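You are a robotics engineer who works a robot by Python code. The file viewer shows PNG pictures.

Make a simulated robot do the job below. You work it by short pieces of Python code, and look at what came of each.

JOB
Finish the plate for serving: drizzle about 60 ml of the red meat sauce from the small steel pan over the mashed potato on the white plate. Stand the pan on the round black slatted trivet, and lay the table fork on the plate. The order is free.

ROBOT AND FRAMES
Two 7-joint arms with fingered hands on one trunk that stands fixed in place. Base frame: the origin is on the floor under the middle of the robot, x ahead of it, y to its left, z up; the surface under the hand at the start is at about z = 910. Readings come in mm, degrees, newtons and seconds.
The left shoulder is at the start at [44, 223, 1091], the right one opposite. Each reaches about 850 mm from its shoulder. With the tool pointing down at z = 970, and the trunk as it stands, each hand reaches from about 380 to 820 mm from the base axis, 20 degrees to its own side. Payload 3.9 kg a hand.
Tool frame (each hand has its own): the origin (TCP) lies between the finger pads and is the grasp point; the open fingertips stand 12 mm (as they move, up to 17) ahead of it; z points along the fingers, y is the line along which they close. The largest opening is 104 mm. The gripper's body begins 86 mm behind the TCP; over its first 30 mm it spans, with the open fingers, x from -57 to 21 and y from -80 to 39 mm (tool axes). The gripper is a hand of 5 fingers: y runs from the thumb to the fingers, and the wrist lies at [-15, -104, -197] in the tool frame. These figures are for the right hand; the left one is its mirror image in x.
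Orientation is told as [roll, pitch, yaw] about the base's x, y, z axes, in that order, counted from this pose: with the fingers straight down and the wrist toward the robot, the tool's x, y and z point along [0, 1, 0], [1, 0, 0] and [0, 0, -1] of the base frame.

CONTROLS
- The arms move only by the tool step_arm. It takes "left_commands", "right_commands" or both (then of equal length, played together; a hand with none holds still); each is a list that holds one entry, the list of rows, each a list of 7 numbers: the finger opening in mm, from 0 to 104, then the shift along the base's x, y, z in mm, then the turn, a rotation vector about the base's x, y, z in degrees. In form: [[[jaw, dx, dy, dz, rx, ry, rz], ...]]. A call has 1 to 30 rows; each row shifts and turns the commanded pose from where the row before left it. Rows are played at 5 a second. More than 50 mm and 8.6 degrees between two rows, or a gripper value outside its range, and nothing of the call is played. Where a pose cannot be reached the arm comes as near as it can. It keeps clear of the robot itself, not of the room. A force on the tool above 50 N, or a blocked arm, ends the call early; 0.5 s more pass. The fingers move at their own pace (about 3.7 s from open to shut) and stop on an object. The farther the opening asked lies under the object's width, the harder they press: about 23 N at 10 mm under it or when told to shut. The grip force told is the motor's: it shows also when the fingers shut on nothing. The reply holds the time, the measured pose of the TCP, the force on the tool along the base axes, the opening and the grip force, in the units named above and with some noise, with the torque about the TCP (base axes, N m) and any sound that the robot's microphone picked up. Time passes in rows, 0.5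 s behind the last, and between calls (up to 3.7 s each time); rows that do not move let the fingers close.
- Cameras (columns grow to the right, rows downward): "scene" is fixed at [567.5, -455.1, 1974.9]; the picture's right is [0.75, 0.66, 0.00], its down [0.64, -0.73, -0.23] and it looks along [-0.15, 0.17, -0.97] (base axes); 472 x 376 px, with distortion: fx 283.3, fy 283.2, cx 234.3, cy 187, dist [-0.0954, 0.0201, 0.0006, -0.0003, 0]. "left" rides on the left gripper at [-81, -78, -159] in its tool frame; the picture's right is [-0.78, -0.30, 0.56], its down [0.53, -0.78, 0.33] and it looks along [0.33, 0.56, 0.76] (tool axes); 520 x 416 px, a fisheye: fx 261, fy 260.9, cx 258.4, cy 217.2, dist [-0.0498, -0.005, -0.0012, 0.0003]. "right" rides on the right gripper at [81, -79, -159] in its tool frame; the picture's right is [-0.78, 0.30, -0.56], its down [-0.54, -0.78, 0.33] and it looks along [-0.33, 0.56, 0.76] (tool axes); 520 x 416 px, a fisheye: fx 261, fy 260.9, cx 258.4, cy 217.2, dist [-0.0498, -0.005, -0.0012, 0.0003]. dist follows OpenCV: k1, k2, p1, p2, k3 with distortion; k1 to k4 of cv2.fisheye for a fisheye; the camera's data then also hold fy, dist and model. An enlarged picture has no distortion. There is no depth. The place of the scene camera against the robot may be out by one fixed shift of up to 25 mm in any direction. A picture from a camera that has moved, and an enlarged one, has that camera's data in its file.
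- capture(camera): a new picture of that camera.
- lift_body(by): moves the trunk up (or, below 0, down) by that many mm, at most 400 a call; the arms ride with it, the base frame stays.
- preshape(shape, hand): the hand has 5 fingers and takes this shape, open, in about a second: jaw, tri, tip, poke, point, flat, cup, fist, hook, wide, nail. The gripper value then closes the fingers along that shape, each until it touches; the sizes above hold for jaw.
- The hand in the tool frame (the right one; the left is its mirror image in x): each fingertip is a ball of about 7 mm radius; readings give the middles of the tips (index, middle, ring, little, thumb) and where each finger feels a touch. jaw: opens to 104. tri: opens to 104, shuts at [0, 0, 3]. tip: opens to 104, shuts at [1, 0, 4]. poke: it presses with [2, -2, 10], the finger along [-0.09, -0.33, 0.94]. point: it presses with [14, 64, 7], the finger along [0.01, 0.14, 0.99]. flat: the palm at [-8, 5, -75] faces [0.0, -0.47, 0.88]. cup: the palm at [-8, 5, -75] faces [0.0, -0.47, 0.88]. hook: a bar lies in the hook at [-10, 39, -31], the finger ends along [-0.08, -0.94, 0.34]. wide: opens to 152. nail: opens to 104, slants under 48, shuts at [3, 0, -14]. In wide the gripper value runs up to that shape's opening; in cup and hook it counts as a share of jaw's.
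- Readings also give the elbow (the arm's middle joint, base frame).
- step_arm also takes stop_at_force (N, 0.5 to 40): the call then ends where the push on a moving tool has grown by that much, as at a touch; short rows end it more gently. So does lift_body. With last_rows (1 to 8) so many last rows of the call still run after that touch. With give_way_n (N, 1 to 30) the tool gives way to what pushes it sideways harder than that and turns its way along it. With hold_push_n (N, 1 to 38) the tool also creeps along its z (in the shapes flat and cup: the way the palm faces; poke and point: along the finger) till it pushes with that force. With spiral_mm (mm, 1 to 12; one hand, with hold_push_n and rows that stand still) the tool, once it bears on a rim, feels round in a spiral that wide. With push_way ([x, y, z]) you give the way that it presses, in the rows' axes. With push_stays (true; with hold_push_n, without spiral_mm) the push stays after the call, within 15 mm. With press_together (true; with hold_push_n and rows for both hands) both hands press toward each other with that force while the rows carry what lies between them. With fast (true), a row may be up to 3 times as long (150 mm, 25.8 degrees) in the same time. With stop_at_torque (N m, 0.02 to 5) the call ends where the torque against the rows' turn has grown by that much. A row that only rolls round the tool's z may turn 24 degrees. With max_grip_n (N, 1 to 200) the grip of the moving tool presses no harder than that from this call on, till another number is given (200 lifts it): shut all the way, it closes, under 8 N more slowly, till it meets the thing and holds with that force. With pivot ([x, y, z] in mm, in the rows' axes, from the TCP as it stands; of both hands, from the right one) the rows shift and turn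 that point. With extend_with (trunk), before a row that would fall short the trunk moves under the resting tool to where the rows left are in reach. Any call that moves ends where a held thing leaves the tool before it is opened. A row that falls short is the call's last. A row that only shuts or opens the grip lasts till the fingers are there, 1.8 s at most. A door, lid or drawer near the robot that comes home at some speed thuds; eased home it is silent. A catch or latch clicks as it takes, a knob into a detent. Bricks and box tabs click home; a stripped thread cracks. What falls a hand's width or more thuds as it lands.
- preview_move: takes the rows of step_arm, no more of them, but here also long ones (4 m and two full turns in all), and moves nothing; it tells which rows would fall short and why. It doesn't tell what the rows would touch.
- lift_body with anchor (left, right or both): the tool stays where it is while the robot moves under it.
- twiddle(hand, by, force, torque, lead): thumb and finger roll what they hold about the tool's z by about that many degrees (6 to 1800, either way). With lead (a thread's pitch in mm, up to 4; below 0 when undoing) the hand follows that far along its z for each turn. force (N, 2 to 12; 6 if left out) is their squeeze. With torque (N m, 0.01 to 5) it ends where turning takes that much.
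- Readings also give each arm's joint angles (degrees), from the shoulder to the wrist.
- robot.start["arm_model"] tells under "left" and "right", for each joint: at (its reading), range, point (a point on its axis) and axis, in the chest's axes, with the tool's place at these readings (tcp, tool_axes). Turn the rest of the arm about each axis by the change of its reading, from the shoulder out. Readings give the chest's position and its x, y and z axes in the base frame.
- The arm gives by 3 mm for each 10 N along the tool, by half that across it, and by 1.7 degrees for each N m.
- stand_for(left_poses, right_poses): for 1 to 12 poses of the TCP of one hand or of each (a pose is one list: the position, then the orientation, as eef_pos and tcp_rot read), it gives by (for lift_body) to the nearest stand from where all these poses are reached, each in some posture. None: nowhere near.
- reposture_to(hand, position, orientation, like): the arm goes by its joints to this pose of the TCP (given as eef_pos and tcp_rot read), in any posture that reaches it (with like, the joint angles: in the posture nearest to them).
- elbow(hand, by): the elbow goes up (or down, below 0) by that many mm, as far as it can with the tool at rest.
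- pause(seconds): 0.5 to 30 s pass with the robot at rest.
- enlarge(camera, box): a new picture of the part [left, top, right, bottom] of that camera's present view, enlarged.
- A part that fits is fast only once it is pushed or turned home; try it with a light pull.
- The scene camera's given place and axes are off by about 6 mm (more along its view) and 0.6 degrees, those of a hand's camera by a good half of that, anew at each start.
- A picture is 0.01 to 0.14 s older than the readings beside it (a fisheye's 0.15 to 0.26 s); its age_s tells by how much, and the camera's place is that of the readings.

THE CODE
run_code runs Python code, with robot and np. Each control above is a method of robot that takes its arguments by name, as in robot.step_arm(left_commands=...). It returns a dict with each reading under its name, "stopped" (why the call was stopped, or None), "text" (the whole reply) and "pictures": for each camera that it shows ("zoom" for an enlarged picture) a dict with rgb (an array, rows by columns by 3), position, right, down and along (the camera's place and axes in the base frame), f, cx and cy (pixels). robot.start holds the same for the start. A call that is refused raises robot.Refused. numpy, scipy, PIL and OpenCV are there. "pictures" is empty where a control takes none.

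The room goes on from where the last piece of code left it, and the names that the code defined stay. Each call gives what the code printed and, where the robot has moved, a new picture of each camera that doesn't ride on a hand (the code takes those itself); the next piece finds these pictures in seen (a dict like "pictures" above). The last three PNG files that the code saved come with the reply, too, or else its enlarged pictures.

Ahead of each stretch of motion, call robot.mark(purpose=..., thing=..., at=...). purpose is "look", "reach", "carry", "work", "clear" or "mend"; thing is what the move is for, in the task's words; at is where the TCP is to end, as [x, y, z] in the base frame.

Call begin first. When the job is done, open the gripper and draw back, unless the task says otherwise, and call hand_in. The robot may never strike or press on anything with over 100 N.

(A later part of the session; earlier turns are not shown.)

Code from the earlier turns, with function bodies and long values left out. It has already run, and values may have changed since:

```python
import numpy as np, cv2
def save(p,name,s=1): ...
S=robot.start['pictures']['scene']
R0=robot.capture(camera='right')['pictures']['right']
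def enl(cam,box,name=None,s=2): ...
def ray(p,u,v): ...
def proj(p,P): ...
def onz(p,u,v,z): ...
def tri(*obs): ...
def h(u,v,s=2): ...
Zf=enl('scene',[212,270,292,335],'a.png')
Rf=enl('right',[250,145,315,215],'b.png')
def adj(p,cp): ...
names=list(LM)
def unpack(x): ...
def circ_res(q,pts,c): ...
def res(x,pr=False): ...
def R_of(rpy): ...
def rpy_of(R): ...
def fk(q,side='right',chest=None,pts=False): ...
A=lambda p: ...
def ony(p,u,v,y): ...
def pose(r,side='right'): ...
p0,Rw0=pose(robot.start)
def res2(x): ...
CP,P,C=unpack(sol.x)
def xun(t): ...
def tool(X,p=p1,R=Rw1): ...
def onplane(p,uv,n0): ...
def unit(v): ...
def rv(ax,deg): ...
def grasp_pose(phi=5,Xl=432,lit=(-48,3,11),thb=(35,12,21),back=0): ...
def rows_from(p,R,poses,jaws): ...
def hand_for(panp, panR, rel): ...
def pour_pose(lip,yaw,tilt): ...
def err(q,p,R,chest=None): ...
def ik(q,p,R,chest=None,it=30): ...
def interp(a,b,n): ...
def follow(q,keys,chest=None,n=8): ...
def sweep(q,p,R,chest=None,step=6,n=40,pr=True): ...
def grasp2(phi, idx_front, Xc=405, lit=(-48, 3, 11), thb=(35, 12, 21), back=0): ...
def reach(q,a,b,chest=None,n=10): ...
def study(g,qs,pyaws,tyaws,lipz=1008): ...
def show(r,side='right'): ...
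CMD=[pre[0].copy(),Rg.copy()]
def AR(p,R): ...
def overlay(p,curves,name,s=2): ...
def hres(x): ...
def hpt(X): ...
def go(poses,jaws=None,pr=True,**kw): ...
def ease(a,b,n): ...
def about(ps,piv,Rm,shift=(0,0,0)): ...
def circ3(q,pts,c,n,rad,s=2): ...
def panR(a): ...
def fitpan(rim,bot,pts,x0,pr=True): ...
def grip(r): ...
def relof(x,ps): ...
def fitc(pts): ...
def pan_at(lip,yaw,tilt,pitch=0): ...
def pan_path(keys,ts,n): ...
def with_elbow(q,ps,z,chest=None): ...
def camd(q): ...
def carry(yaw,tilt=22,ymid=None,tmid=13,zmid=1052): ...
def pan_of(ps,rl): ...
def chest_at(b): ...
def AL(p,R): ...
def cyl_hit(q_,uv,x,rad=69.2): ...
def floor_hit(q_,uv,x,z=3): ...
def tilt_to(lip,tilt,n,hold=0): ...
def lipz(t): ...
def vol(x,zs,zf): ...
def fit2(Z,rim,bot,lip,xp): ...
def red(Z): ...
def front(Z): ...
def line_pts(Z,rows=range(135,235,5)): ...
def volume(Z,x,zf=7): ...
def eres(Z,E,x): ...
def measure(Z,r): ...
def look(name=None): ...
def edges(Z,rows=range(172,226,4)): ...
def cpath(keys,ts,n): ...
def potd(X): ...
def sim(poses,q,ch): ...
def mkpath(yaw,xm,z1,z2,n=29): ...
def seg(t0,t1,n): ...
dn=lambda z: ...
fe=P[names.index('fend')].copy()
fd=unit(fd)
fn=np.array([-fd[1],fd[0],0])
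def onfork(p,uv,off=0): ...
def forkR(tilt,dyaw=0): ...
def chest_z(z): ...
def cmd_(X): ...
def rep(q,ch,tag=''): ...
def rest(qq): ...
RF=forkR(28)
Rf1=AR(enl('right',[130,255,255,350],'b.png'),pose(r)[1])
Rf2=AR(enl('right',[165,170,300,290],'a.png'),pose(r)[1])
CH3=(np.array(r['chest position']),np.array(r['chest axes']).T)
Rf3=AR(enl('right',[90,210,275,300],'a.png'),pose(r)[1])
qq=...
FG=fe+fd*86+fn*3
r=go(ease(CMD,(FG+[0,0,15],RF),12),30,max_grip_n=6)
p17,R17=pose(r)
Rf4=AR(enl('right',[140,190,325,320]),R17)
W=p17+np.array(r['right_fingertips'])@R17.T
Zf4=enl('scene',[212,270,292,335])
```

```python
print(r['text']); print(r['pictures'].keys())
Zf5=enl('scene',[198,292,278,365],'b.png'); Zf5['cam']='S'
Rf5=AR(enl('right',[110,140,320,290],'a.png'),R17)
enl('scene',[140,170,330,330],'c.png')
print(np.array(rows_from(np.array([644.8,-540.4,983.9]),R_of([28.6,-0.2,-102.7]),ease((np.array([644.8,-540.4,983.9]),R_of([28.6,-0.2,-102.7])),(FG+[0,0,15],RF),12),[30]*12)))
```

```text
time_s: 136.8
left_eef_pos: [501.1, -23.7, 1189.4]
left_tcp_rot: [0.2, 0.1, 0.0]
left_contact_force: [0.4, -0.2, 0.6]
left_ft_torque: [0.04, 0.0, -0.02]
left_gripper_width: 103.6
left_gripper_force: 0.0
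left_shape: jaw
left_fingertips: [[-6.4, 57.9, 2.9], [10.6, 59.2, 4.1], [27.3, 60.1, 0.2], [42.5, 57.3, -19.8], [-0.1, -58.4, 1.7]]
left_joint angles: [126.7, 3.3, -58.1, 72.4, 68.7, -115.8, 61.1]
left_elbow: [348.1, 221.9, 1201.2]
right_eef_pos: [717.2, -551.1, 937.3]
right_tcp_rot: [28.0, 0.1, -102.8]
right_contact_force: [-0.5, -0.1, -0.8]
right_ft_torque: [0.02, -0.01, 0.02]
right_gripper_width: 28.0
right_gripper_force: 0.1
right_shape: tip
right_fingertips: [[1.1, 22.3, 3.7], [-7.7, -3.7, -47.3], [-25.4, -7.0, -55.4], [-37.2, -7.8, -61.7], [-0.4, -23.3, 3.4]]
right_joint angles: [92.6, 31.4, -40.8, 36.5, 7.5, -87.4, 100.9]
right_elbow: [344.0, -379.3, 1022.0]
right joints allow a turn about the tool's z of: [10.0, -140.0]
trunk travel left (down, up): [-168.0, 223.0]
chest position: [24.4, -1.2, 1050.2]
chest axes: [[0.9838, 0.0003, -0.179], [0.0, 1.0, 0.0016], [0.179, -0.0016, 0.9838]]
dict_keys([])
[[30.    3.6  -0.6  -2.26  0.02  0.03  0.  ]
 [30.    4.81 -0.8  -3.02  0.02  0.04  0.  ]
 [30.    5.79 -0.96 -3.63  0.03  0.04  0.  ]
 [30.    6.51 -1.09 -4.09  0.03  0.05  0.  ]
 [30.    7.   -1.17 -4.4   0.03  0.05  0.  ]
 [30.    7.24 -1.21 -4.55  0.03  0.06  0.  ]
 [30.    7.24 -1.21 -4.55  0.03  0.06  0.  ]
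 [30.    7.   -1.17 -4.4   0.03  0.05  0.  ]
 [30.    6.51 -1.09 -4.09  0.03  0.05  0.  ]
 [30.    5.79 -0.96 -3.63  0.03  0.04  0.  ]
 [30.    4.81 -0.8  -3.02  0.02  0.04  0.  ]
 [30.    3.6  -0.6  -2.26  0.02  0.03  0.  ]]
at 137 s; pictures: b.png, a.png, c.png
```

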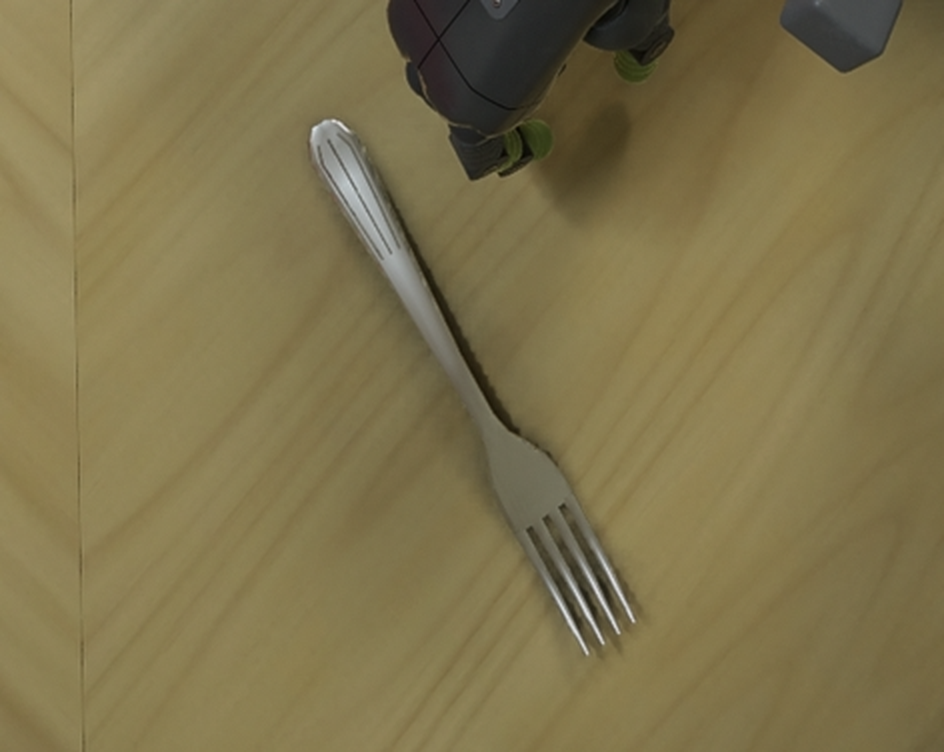

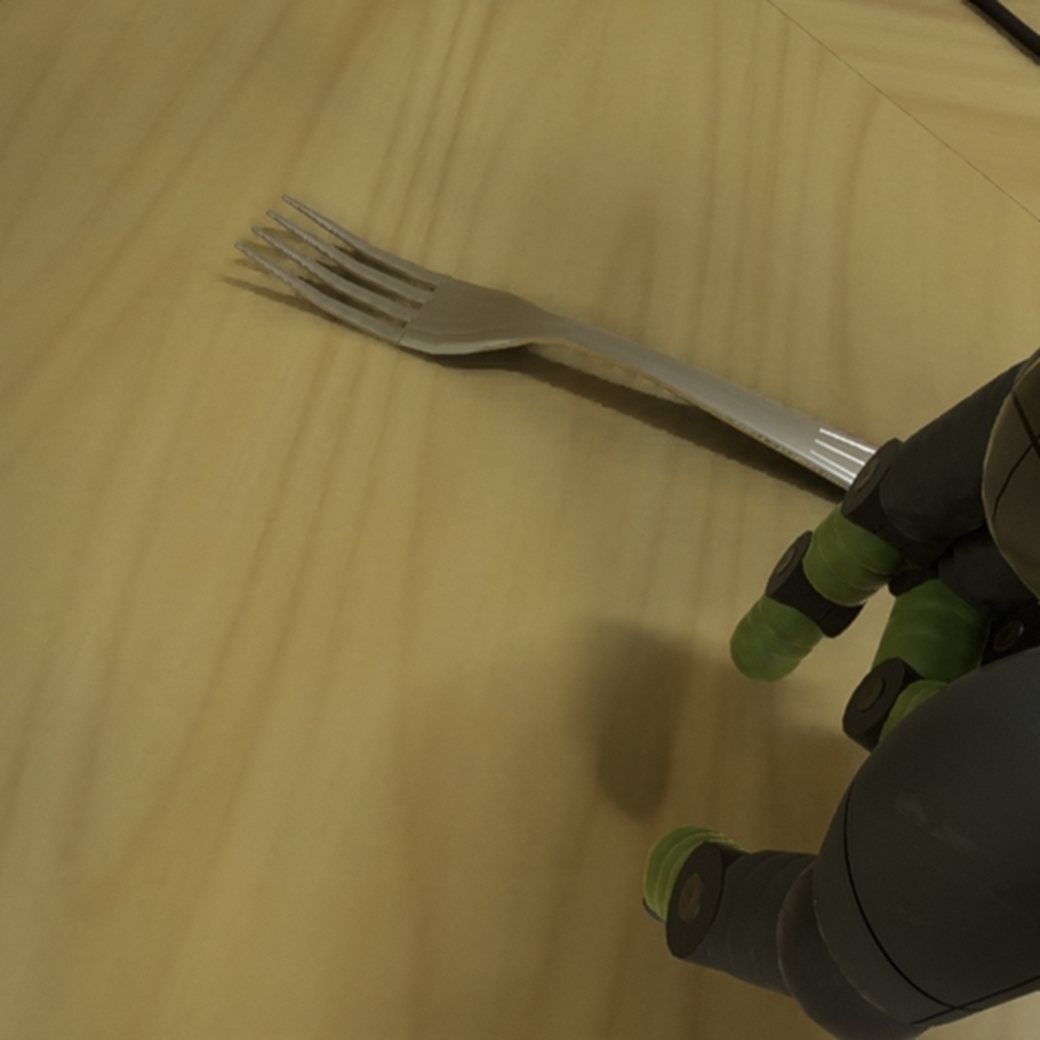

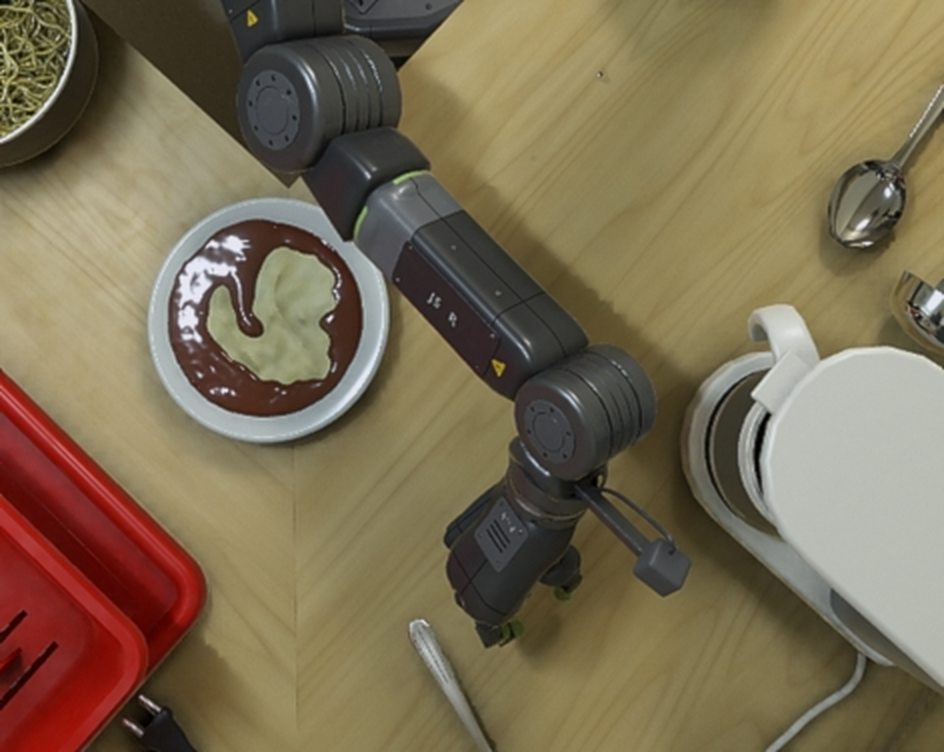

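```python
for nm,ob in {'groove':[(Rf5,816,440),(A(Zf5),393,255)],'tineL':[(Rf5,235,245),(A(Zf5),635,622)],'tineR':[(Rf5,283,197),(A(Zf5),587,655)],'neck':[(Rf5,560,327),(A(Zf5),493,427)]}.items():
    print(nm,tri(*[(p,*h(u,v)) for p,u,v in ob]),[onz(p,*h(u,v),919.5) for p,u,v in ob])
fe2=onz(A(Zf5),*h(325,120),911); ft2=onz(A(Zf5),*h(611,639),920)
fe=fe2; fd=ft2-fe; fd[2]=0; print(np.linalg.norm(fd)); fd=unit(fd); fyaw=np.degrees(np.arctan2(fd[1],fd[0])); fn=np.array([-fd[1],fd[0],0]); print(fe,fyaw)
CH3=(np.array(r['chest position']),np.array(r['chest axes']).T); qn=np.array(r['right_joint angles'])
a,b,J=fk(qn,chest=CH3,pts=True); print('fk',a,p17,'dist now',np.linalg.norm(J[5]-J[1]))
for s_ in (70,82):
  for t,dy in ((38,0),(38,10),(42,0),(42,10),(45,10)):
    G=fe+fd*s_; G[2]=924; R_=forkR(t,dy); w=G+R_@[-15,-104,-197]
    pv=robot.preview_move(right_commands=[rows_from(*CMD,interp(CMD,(G+[0,0,18],R_),6)+[(G,R_)],[30]*7)])['text'].split('right fingertips')[0].strip()
    print(s_,t,dy,w.round(0),round(np.linalg.norm(w-J[1])),pv[:130])
```

```text
groove (array([ 703.66, -640.1 ,  908.92]), [0.1, 0.1]) [array([ 705.12, -631.62,  919.5 ]), array([ 702.26, -638.34,  919.5 ])]
tineL (array([ 846.74, -670.47,  915.36]), [2.2, 2.2]) [array([ 846.52, -665.97,  919.5 ]), array([ 843.59, -670.39,  919.5 ])]
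tineR (array([ 841.16, -689.54,  915.02]), [2.2, 2.2]) [array([ 840.97, -684.43,  919.5 ]), array([ 837.83, -689.22,  919.5 ])]
neck (array([ 767.29, -657.28,  916.66]), [0.8, 0.8]) [array([ 767.57, -654.8 ,  919.5 ]), array([ 765.97, -656.73,  919.5 ])]
194.83443740082538
[ 654.54 -622.29  911.  ] -17.18008726433075
fk [ 716.16 -548.42  940.33] [ 717.2 -551.1  937.3] dist now 610.8994042524968
70 38 0 [ 625. -504. 1070.] 630 every row is in reach
70 38 10 [ 602. -523. 1070.] 618 every row is in reach
70 42 0 [ 616. -501. 1060.] 620 every row is in reach
70 42 10 [ 593. -522. 1060.] 609 every row is in reach
70 45 10 [ 586. -521. 1053.] 602 every row is in reach
82 38 0 [ 636. -508. 1070.] 641 right hand would fall short: row 5, 6 (row 5: joint 4 at its end (1 is at the shoulder); short by 17.0 mm and 2.0 degrees; the las
82 38 10 [ 614. -527. 1070.] 630 every row is in reach
82 42 0 [ 627. -505. 1060.] 631 right hand would fall short: row 6 (row 6: the arm is stretched; short by 6.0 mm and 1.0 degrees; the last pose is in reach with t
82 42 10 [ 604. -525. 1060.] 621 every row is in reach
82 45 10 [ 597. -525. 1053.] 614 every row is in reach
at 137 s; pictures: scene
```

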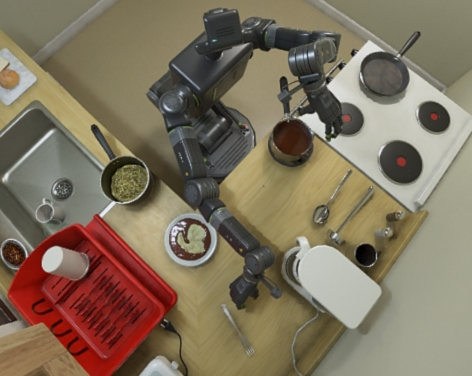

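```python
RF=forkR(42,8); TIPC=np.array([0.5,0,3.6])
GP=fe+fd*80+fn*0; GP[2]=921.5
FG=GP-RF@TIPC
robot.mark(purpose='reach',thing='table fork',at=[float(x) for x in FG])
poses=ease(CMD,(FG+[0,0,19],RF),9); poses=[(p_+[0,0,9*np.sin(np.pi*(i+1)/9)],R_) for i,(p_,R_) in enumerate(poses)]
print(sim(poses,qn.copy(),CH3))
r=go(poses,30)
def views():
    global Rf4,Zf4,W
    p_,R_=pose(r); Rf4=AR(enl('right',[140,190,325,320]),R_); W=p_+np.array(r['right_fingertips'])@R_.T
    overlay(Rf4,[W[[0,4]]],'a.png')
    Zf4=enl('scene',[198,292,278,365]); Zf4['cam']='S'; overlay(A(Zf4),[W[[0,4]]],'b.png'); print(W[[0,4]])
views()
```

```text
(array([ 91.,  39., -37.,  31.,   9., -64., 100.]), 'err', 0, 'pot', 165, 'cam', 106, 'elbow', array([ 326., -416., 1016.]), 'wrist', array([ 603., -519., 1079.]))
t 139.0 stopped None
  right_eef_pos [730.9, -646.5, 941.0]
  right_tcp_rot [42.0, 0.0, -99.2]
  right_contact_force [0.0, 0.1, -0.3]
  right_ft_torque [0.02, -0.01, 0.02]
  right_gripper_width 28.0
  right_gripper_force 0.2
  right_shape tip
  right_fingertips [[1.1, 22.3, 3.7], [-7.7, -3.7, -47.3], [-25.4, -7.0, -55.4], [-37.2, -7.8, -61.7], [-0.4, -23.3, 3.4]]
  right_joint angles [90.8, 37.8, -36.3, 30.4, 8.3, -63.8, 99.9]
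  right_elbow [326.0, -416.0, 1018.6]
  right joints allow a turn about the tool's z of [0.0, -70.0]
  trunk travel left (down, up) [-168.0, 223.0]
  chest position [23.8, -2.1, 1050.6]
  chest axes [[0.9839, 0.0004, -0.1788], [0.0, 1.0, 0.0021], [0.1788, -0.0021, 0.9839]]
  cmd [ 728.22 -645.47  942.84] [ 42.     0.   -99.18]
[[ 730.59 -669.04  938.99]
 [ 736.58 -623.82  938.21]]
at 140 s; pictures: scene, a.png, b.png
```

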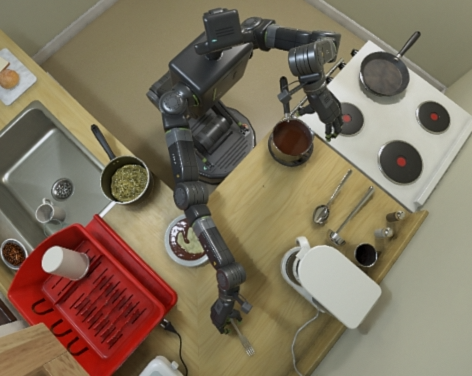

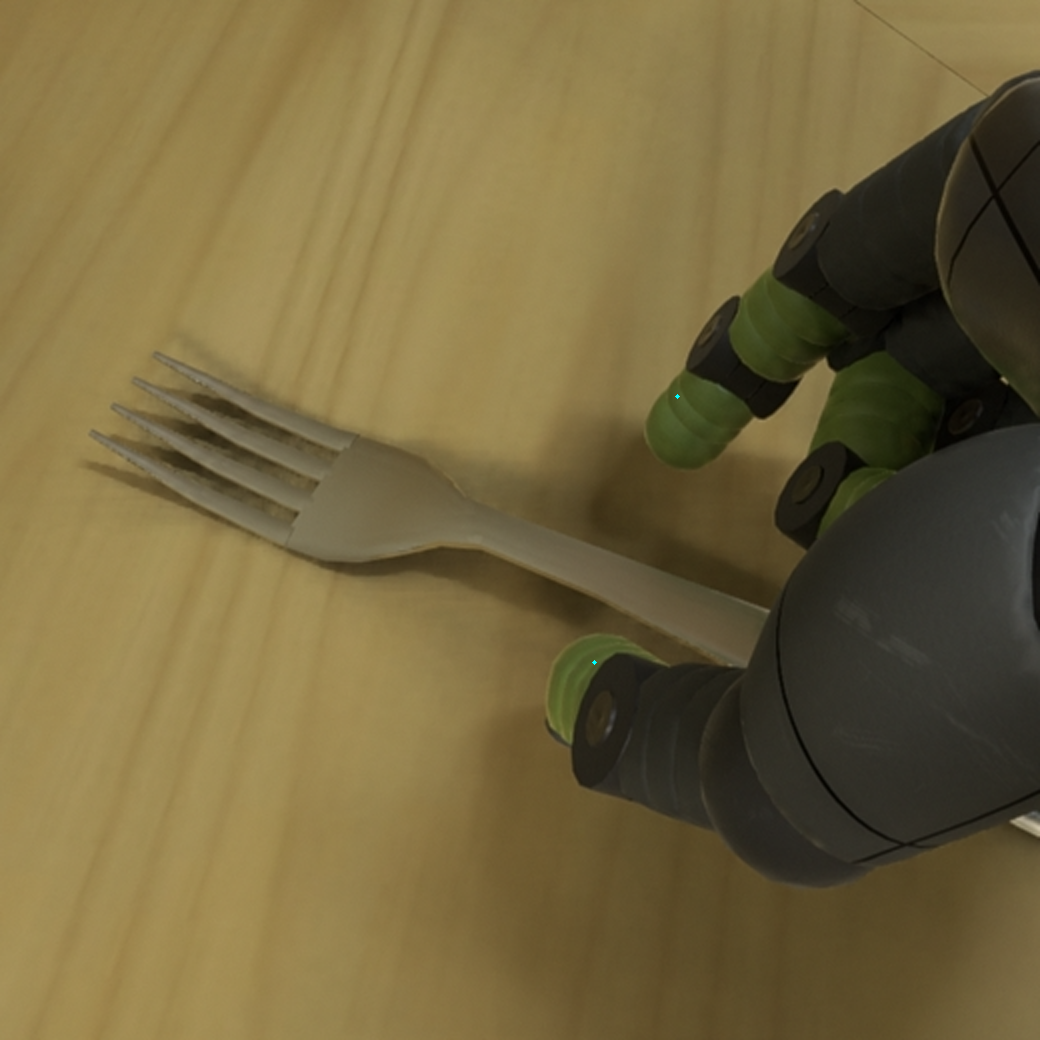

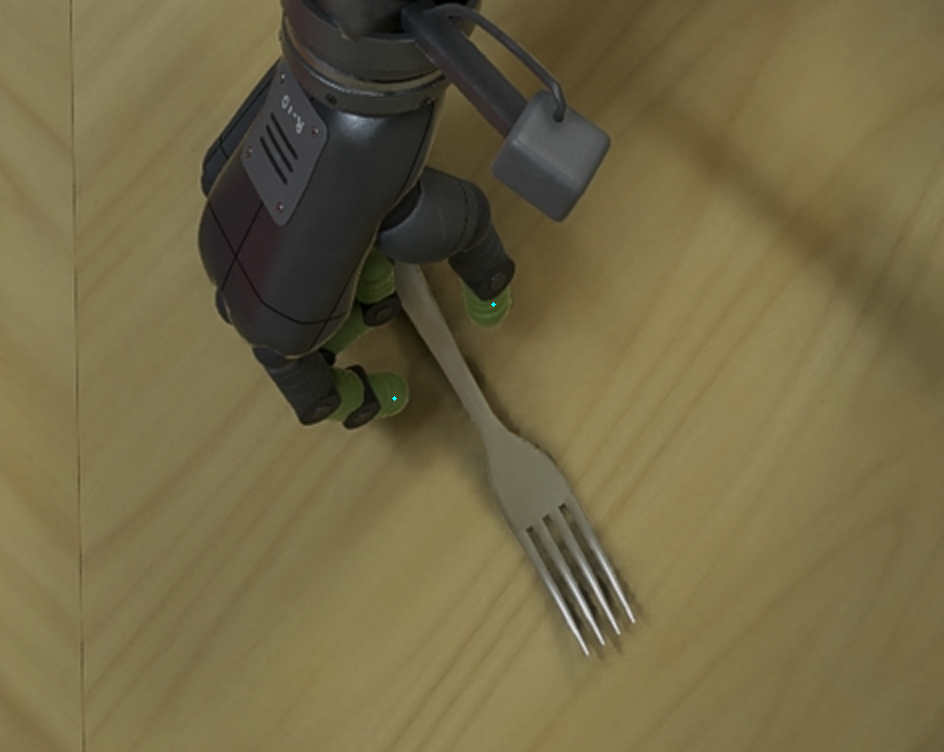

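```python
def T2(a,b): return tri((Rf4,*h(*a)),(A(Zf4),*h(*b)))
ti,tt=T2((683,431),(388,395)),T2((595,683),(488,303)); print(ti,tt)
for a,b in [((480,522),(493,427)),((89,432),(635,622)),((153,354),(587,655)),((318,482),(546,516))]: print(T2(a,b))
def planept(a,l1,l2):
    o1,d1=ray(A(Zf4),*h(*l1)); _,d2=ray(A(Zf4),*h(*l2)); n=np.cross(d1,d2); o,d=ray(Rf4,*h(*a)); return o+d*((o1-o)@n)/(d@n)
for a in [(520,538),(570,556),(620,578),(670,601),(720,624)]:
    X=planept(a,(420,305),(480,410)); print(X,round((X-fe)@fd),round((X-fe)@fn,1))
mid=(ti[0]+tt[0])/2; print('mid',mid,(mid-fe)@fd,(mid-fe)@fn)
raw=robot.capture(camera='right')['pictures']['right']; print('tcp now ~',raw['position']-RF@(Rw0.T@(R0['position']-p0)))
```

```text
(array([ 731.6 , -673.31,  920.93]), [0.4, 0.4]) (array([ 738.78, -627.16,  920.98]), [1.0, 1.0])
(array([ 768.01, -658.25,  910.28]), [0.3, 0.3])
(array([ 845.42, -669.16,  917.11]), [2.1, 2.1])
(array([ 840.27, -688.35,  915.85]), [2.2, 2.2])
(array([ 802.87, -667.5 ,  905.07]), [1.5, 1.5])
[ 762.36 -658.69  903.7 ] 114 -2.9
[ 752.16 -655.57  904.4 ] 103 -3.0
[ 742.8  -653.07  902.23] 93 -3.3
[ 733.66 -650.72  899.36] 84 -3.8
[ 724.56 -648.38  896.51] 75 -4.2
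mid [ 735.19 -650.23  920.96] 85.31202377576047 -2.8747606251694937
tcp now ~ [ 730.64 -644.56  939.9 ]
at 141 s; pictures: none, as the robot has not moved
```

```python
b=CMD[0].copy()
r=go([(np.array([b[0],b[1],z]),RF) for z in (938,933,929,926,924,922.5,921,919.5,918,916.5,915,913.5,912)],21,stop_at_force=2.5)
views()
```

```text
t 143.0 stopped stopped in row 8 (right hand): the force on the tool changed by as much as was asked; the commanded pose now lies on the row's line, as far along as the tool got
  right_eef_pos [730.2, -645.0, 922.9]
  right_tcp_rot [42.0, 0.1, -99.2]
  right_contact_force [-1.2, -0.3, 1.1]
  right_ft_torque [0.05, 0.01, 0.01]
  right_gripper_width 20.0
  right_gripper_force 0.2
  right_shape tip
  right_fingertips [[-0.3, 16.5, 3.9], [-7.7, -3.7, -47.3], [-25.4, -7.0, -55.4], [-35.5, -7.6, -62.2], [0.5, -18.3, 3.1]]
  right_touch [None, None, None, None, [-5.4, -20.5, 11.6]]
  right_joint angles [88.5, 37.9, -35.9, 30.8, 8.1, -62.6, 101.2]
  right_elbow [323.7, -414.0, 1006.2]
  right joints allow a turn about the tool's z of [0.0, -70.0]
  trunk travel left (down, up) [-169.0, 223.0]
  chest position [23.5, -1.9, 1050.6]
  chest axes [[0.9839, 0.0003, -0.1785], [0.0, 1.0, 0.0019], [0.1785, -0.0019, 0.9839]]
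  stopped in row 8 (right hand) the force on the tool changed by as much as was asked; the commanded pose now lies on the row's line, as far along as the tool got
  cmd [ 730.2 -645.   922.9] [ 42.    0.1 -99.2]
[[ 729.92 -661.66  919.77]
 [ 735.54 -627.32  920.96]]
at 143 s; pictures: scene, a.png, b.png
```

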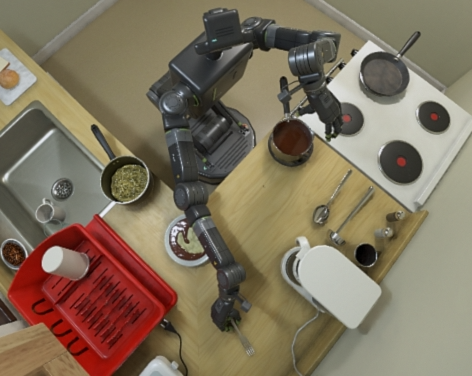

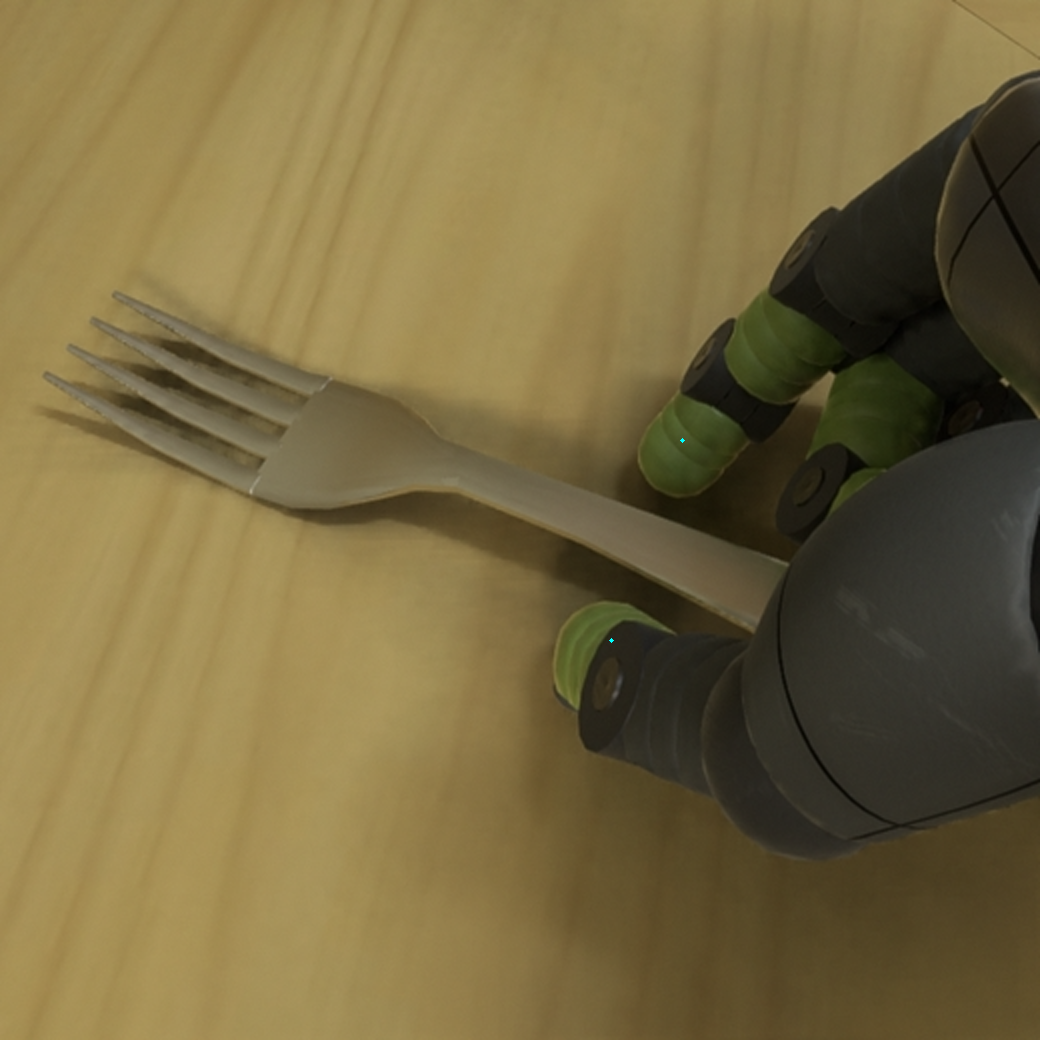

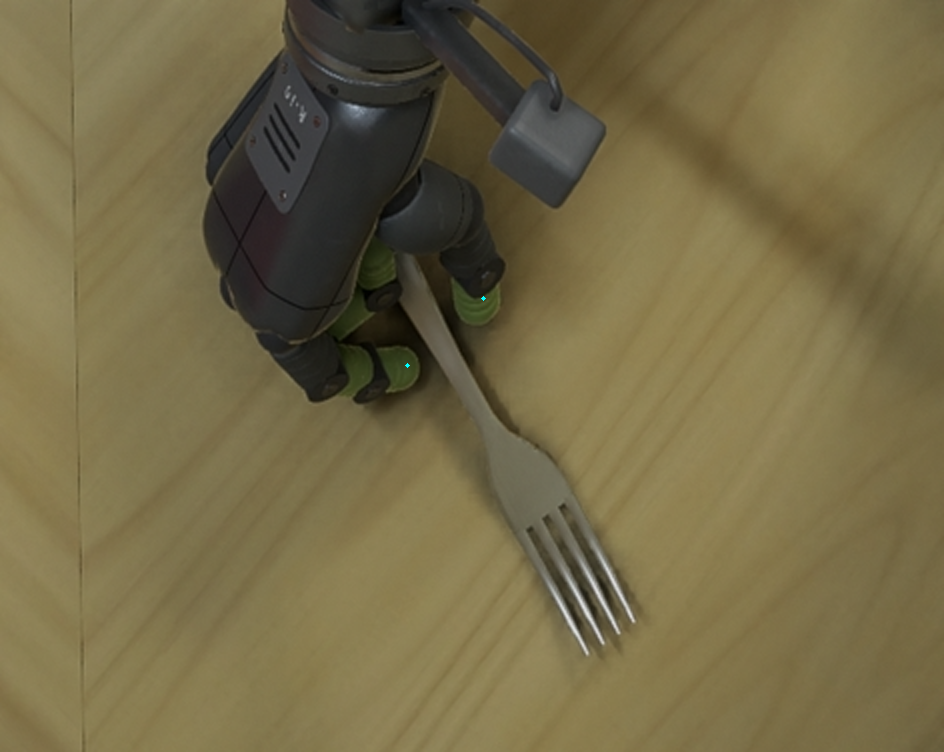

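```python
b=CMD[0].copy(); tg=(b+[0,0,2.8],CMD[1])
r=go([(b+[0,0,1.6],CMD[1]),tg,tg,tg,tg],[21,16,0,0,0],max_grip_n=7)
views()
p_,R_=pose(r); print([None if t is None else p_+R_@t for t in r.get('right_touch',[])])
```

```text
t 145.4 stopped None
  right_eef_pos [730.9, -645.1, 924.0]
  right_tcp_rot [41.7, 0.0, -99.2]
  right_contact_force [-0.2, 0.0, 0.7]
  right_mean force [0.13, -0.04, 0.38]
  right_ft_torque [0.03, -0.01, -0.03]
  right_gripper_width 6.7
  right_gripper_force 6.8
  right_shape tip
  right_fingertips [[1.3, 10.5, 4.2], [-8.3, -4.4, -55.0], [-25.4, -7.0, -62.9], [-36.0, -6.5, -68.3], [0.3, -10.5, 3.8]]
  right_touch [[1.1, 4.9, 2.8], None, None, None, [-1.4, -3.7, 3.2]]
  right_joint angles [88.8, 37.9, -35.9, 30.7, 8.1, -62.7, 101.0]
  right_elbow [324.9, -412.9, 1008.7]
  right joints allow a turn about the tool's z of [0.0, -70.0]
  trunk travel left (down, up) [-169.0, 223.0]
  chest position [23.8, -2.1, 1050.6]
  chest axes [[0.9839, 0.0004, -0.1788], [0.0, 1.0, 0.0021], [0.1788, -0.002, 0.9839]]
  cmd [ 730.2 -645.   925.7] [ 42.    0.1 -99.2]
[[ 732.94 -656.07  921.73]
 [ 735.3  -635.18  921.36]]
[array([ 732.77, -650.37,  922.64]), None, None, None, array([ 732.56, -641.62,  920.68])]
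at 146 s; pictures: scene, a.png, b.png
```

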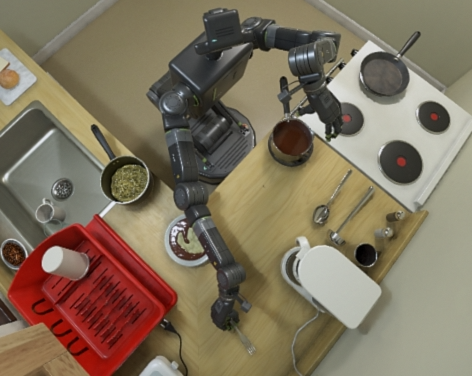

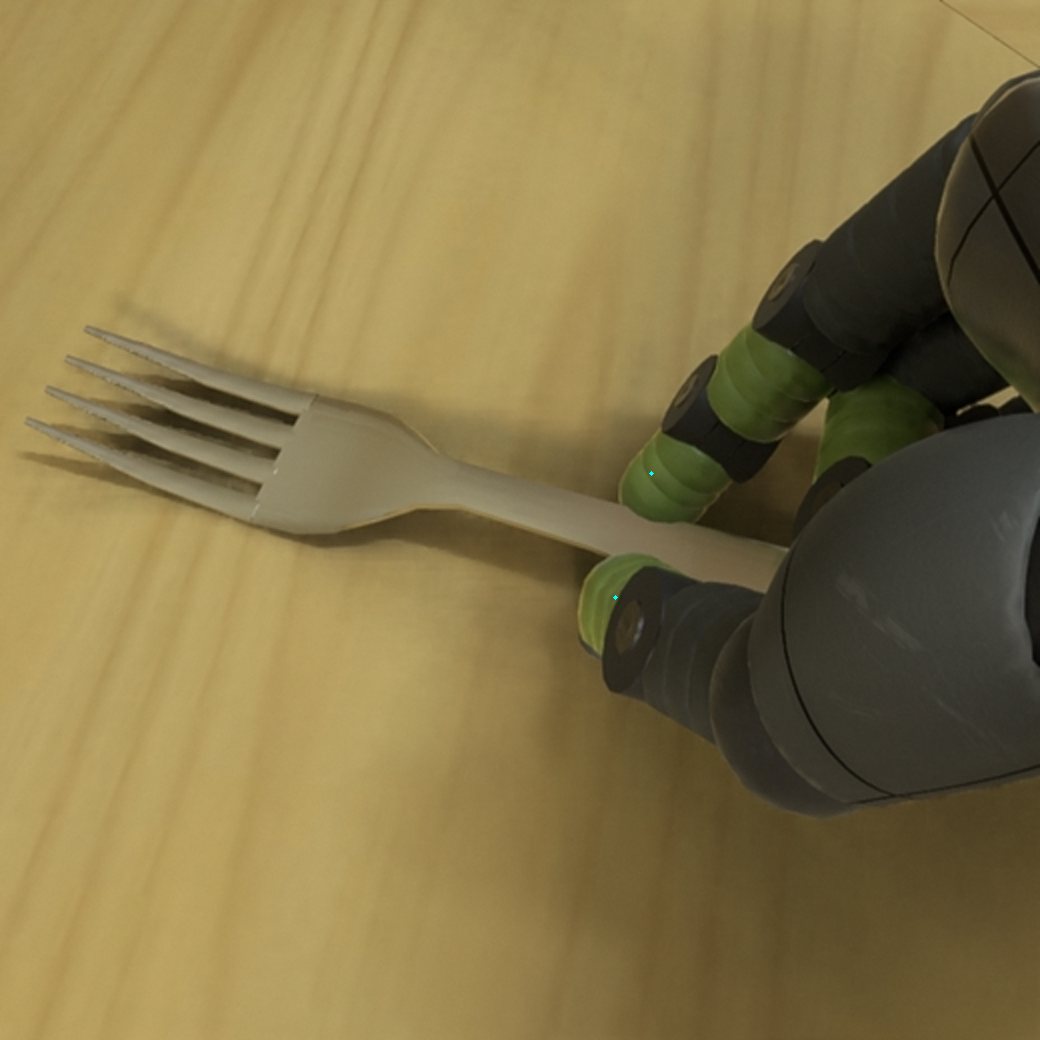

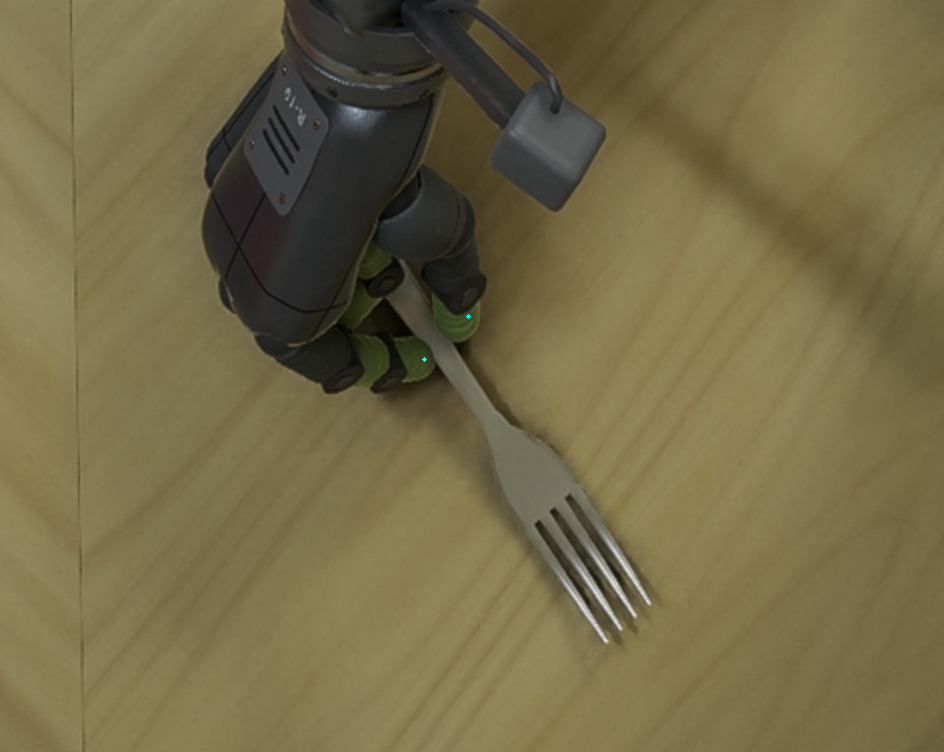

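```python
qn=np.array(r['right_joint angles']); b=CMD[0].copy()
offs=[(0,0,3),(0,0,8),(-1,1,15),(-4,3,23),(-10,8,32),(-18,14,41),(-27,20,50),(-35,26,58),(-41,30,64),(-44,32,67)]
poses=[(b+o,CMD[1]) for o in offs]; a=sim(poses,qn.copy(),CH3); print(a)
robot.mark(purpose='carry',thing='table fork',at=[392,-582,945])
if a[8][2]>992:
    r=go(poses,0); views()
```

```text
(array([ 84.,  46., -33.,  58.,  12., -82., 101.]), 'err', 0, 'pot', 119, 'cam', 106, 'elbow', array([ 293., -451.,  995.]), 'wrist', array([ 562., -487., 1129.]))
t 147.9 stopped None
  right_eef_pos [685.8, -612.3, 990.4]
  right_tcp_rot [41.7, 0.0, -99.2]
  right_contact_force [-0.1, 0.1, 0.2]
  right_ft_torque [0.02, 0.02, 0.02]
  right_gripper_width 6.7
  right_gripper_force 7.0
  right_shape tip
  right_fingertips [[1.3, 10.5, 4.2], [-9.5, -3.7, -58.0], [-25.6, -4.1, -65.2], [-36.4, -5.7, -71.6], [0.3, -10.5, 3.8]]
  right_touch [[1.7, 5.0, 2.8], None, None, None, [-1.3, -4.0, 2.8]]
  right_joint angles [83.6, 45.7, -32.3, 58.4, 10.9, -83.0, 101.2]
  right_elbow [290.7, -447.2, 989.7]
  right joints allow a turn about the tool's z of [30.0, -80.0]
  trunk travel left (down, up) [-169.0, 223.0]
  chest position [23.5, -2.2, 1050.6]
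  chest axes [[0.9839, 0.0004, -0.1785], [0.0, 1.0, 0.0022], [0.1785, -0.0021, 0.9839]]
  cmd [ 686.2 -613.   992.7] [ 42.    0.1 -99.2]
[[ 687.84 -623.27  988.13]
 [ 690.2  -602.38  987.76]]
at 148 s; pictures: scene, a.png, b.png
```

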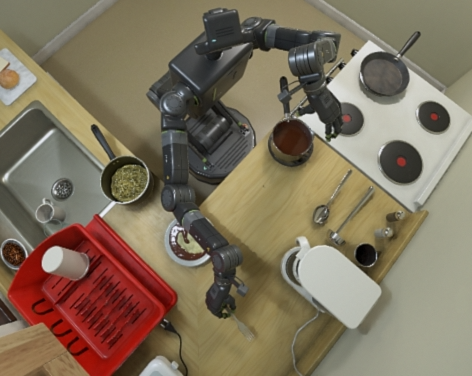

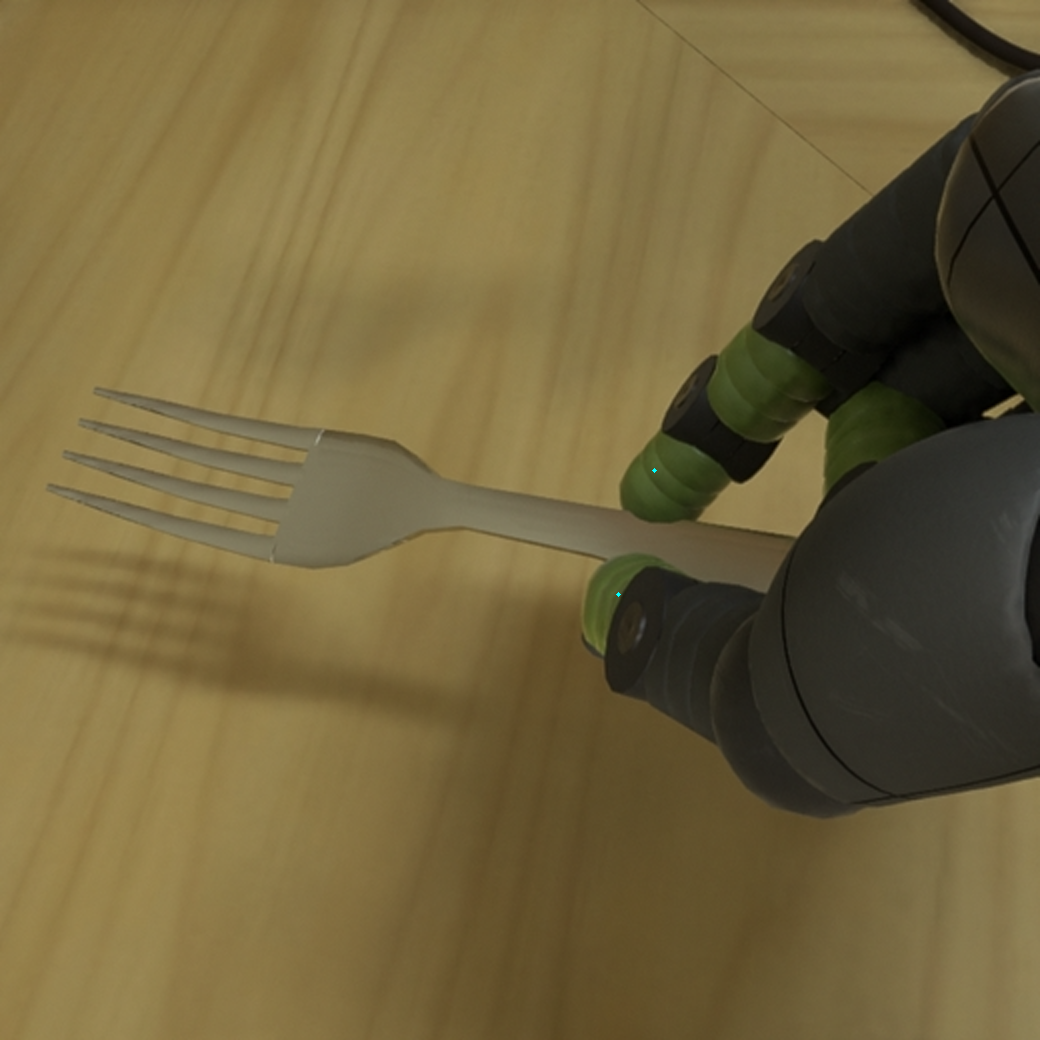

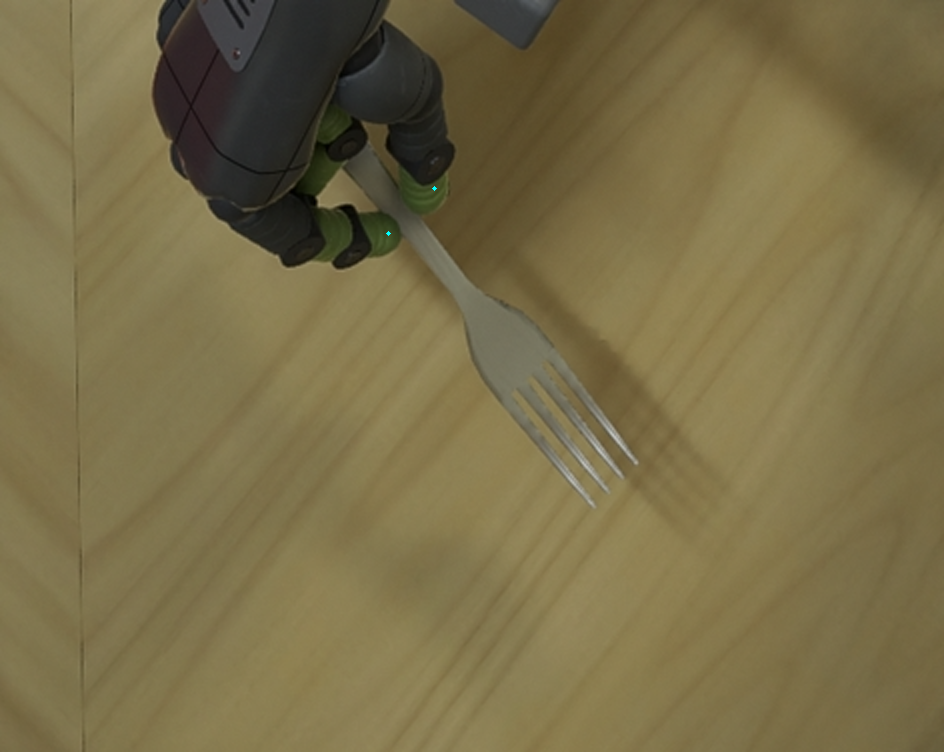

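```python
r=robot.lift_body(by=160); show(r); CMD[:]=list(pose(r))
p_,R_=pose(r); Rf6=AR(enl('right',[140,190,340,320],'a.png'),R_); W=p_+np.array(r['right_fingertips'])@R_.T
uv=proj(A(S),p_)[0]; Zf6=enl('scene',[int(uv[0]-40),int(uv[1]-35),int(uv[0]+55),min(376,int(uv[1]+45))]); Zf6['cam']='S'; overlay(A(Zf6),[W[[0,4]]],'b.png')
Zp3=enl('scene',[150,205,232,275],'c.png'); Zp3['cam']='S'
```

```text
t 150.6 stopped None
  right_eef_pos [687.0, -613.5, 1149.5]
  right_tcp_rot [41.9, -0.1, -99.5]
  right_contact_force [0.7, 0.0, -0.3]
  right_ft_torque [-0.04, 0.04, 0.01]
  right_gripper_width 6.8
  right_gripper_force 6.6
  right_shape tip
  right_fingertips [[1.3, 10.5, 4.2], [-9.5, -3.7, -58.0], [-25.6, -4.1, -65.2], [-36.4, -5.7, -71.6], [0.7, -9.9, 3.8]]
  right_touch [[1.3, 4.8, 2.8], None, None, None, [0.1, -3.9, 3.5]]
  right_joint angles [79.1, 29.6, -9.1, 37.3, -15.0, -71.6, 91.7]
  right_elbow [298.5, -383.6, 1175.7]
  trunk travel left (down, up) [-329.0, 63.0]
  chest position [-22.2, -2.3, 1215.0]
  chest axes [[0.9998, 0.0001, -0.0182], [0.0, 1.0, 0.0021], [0.0182, -0.0021, 0.9998]]
at 151 s; pictures: scene, a.png, b.png, c.png
```

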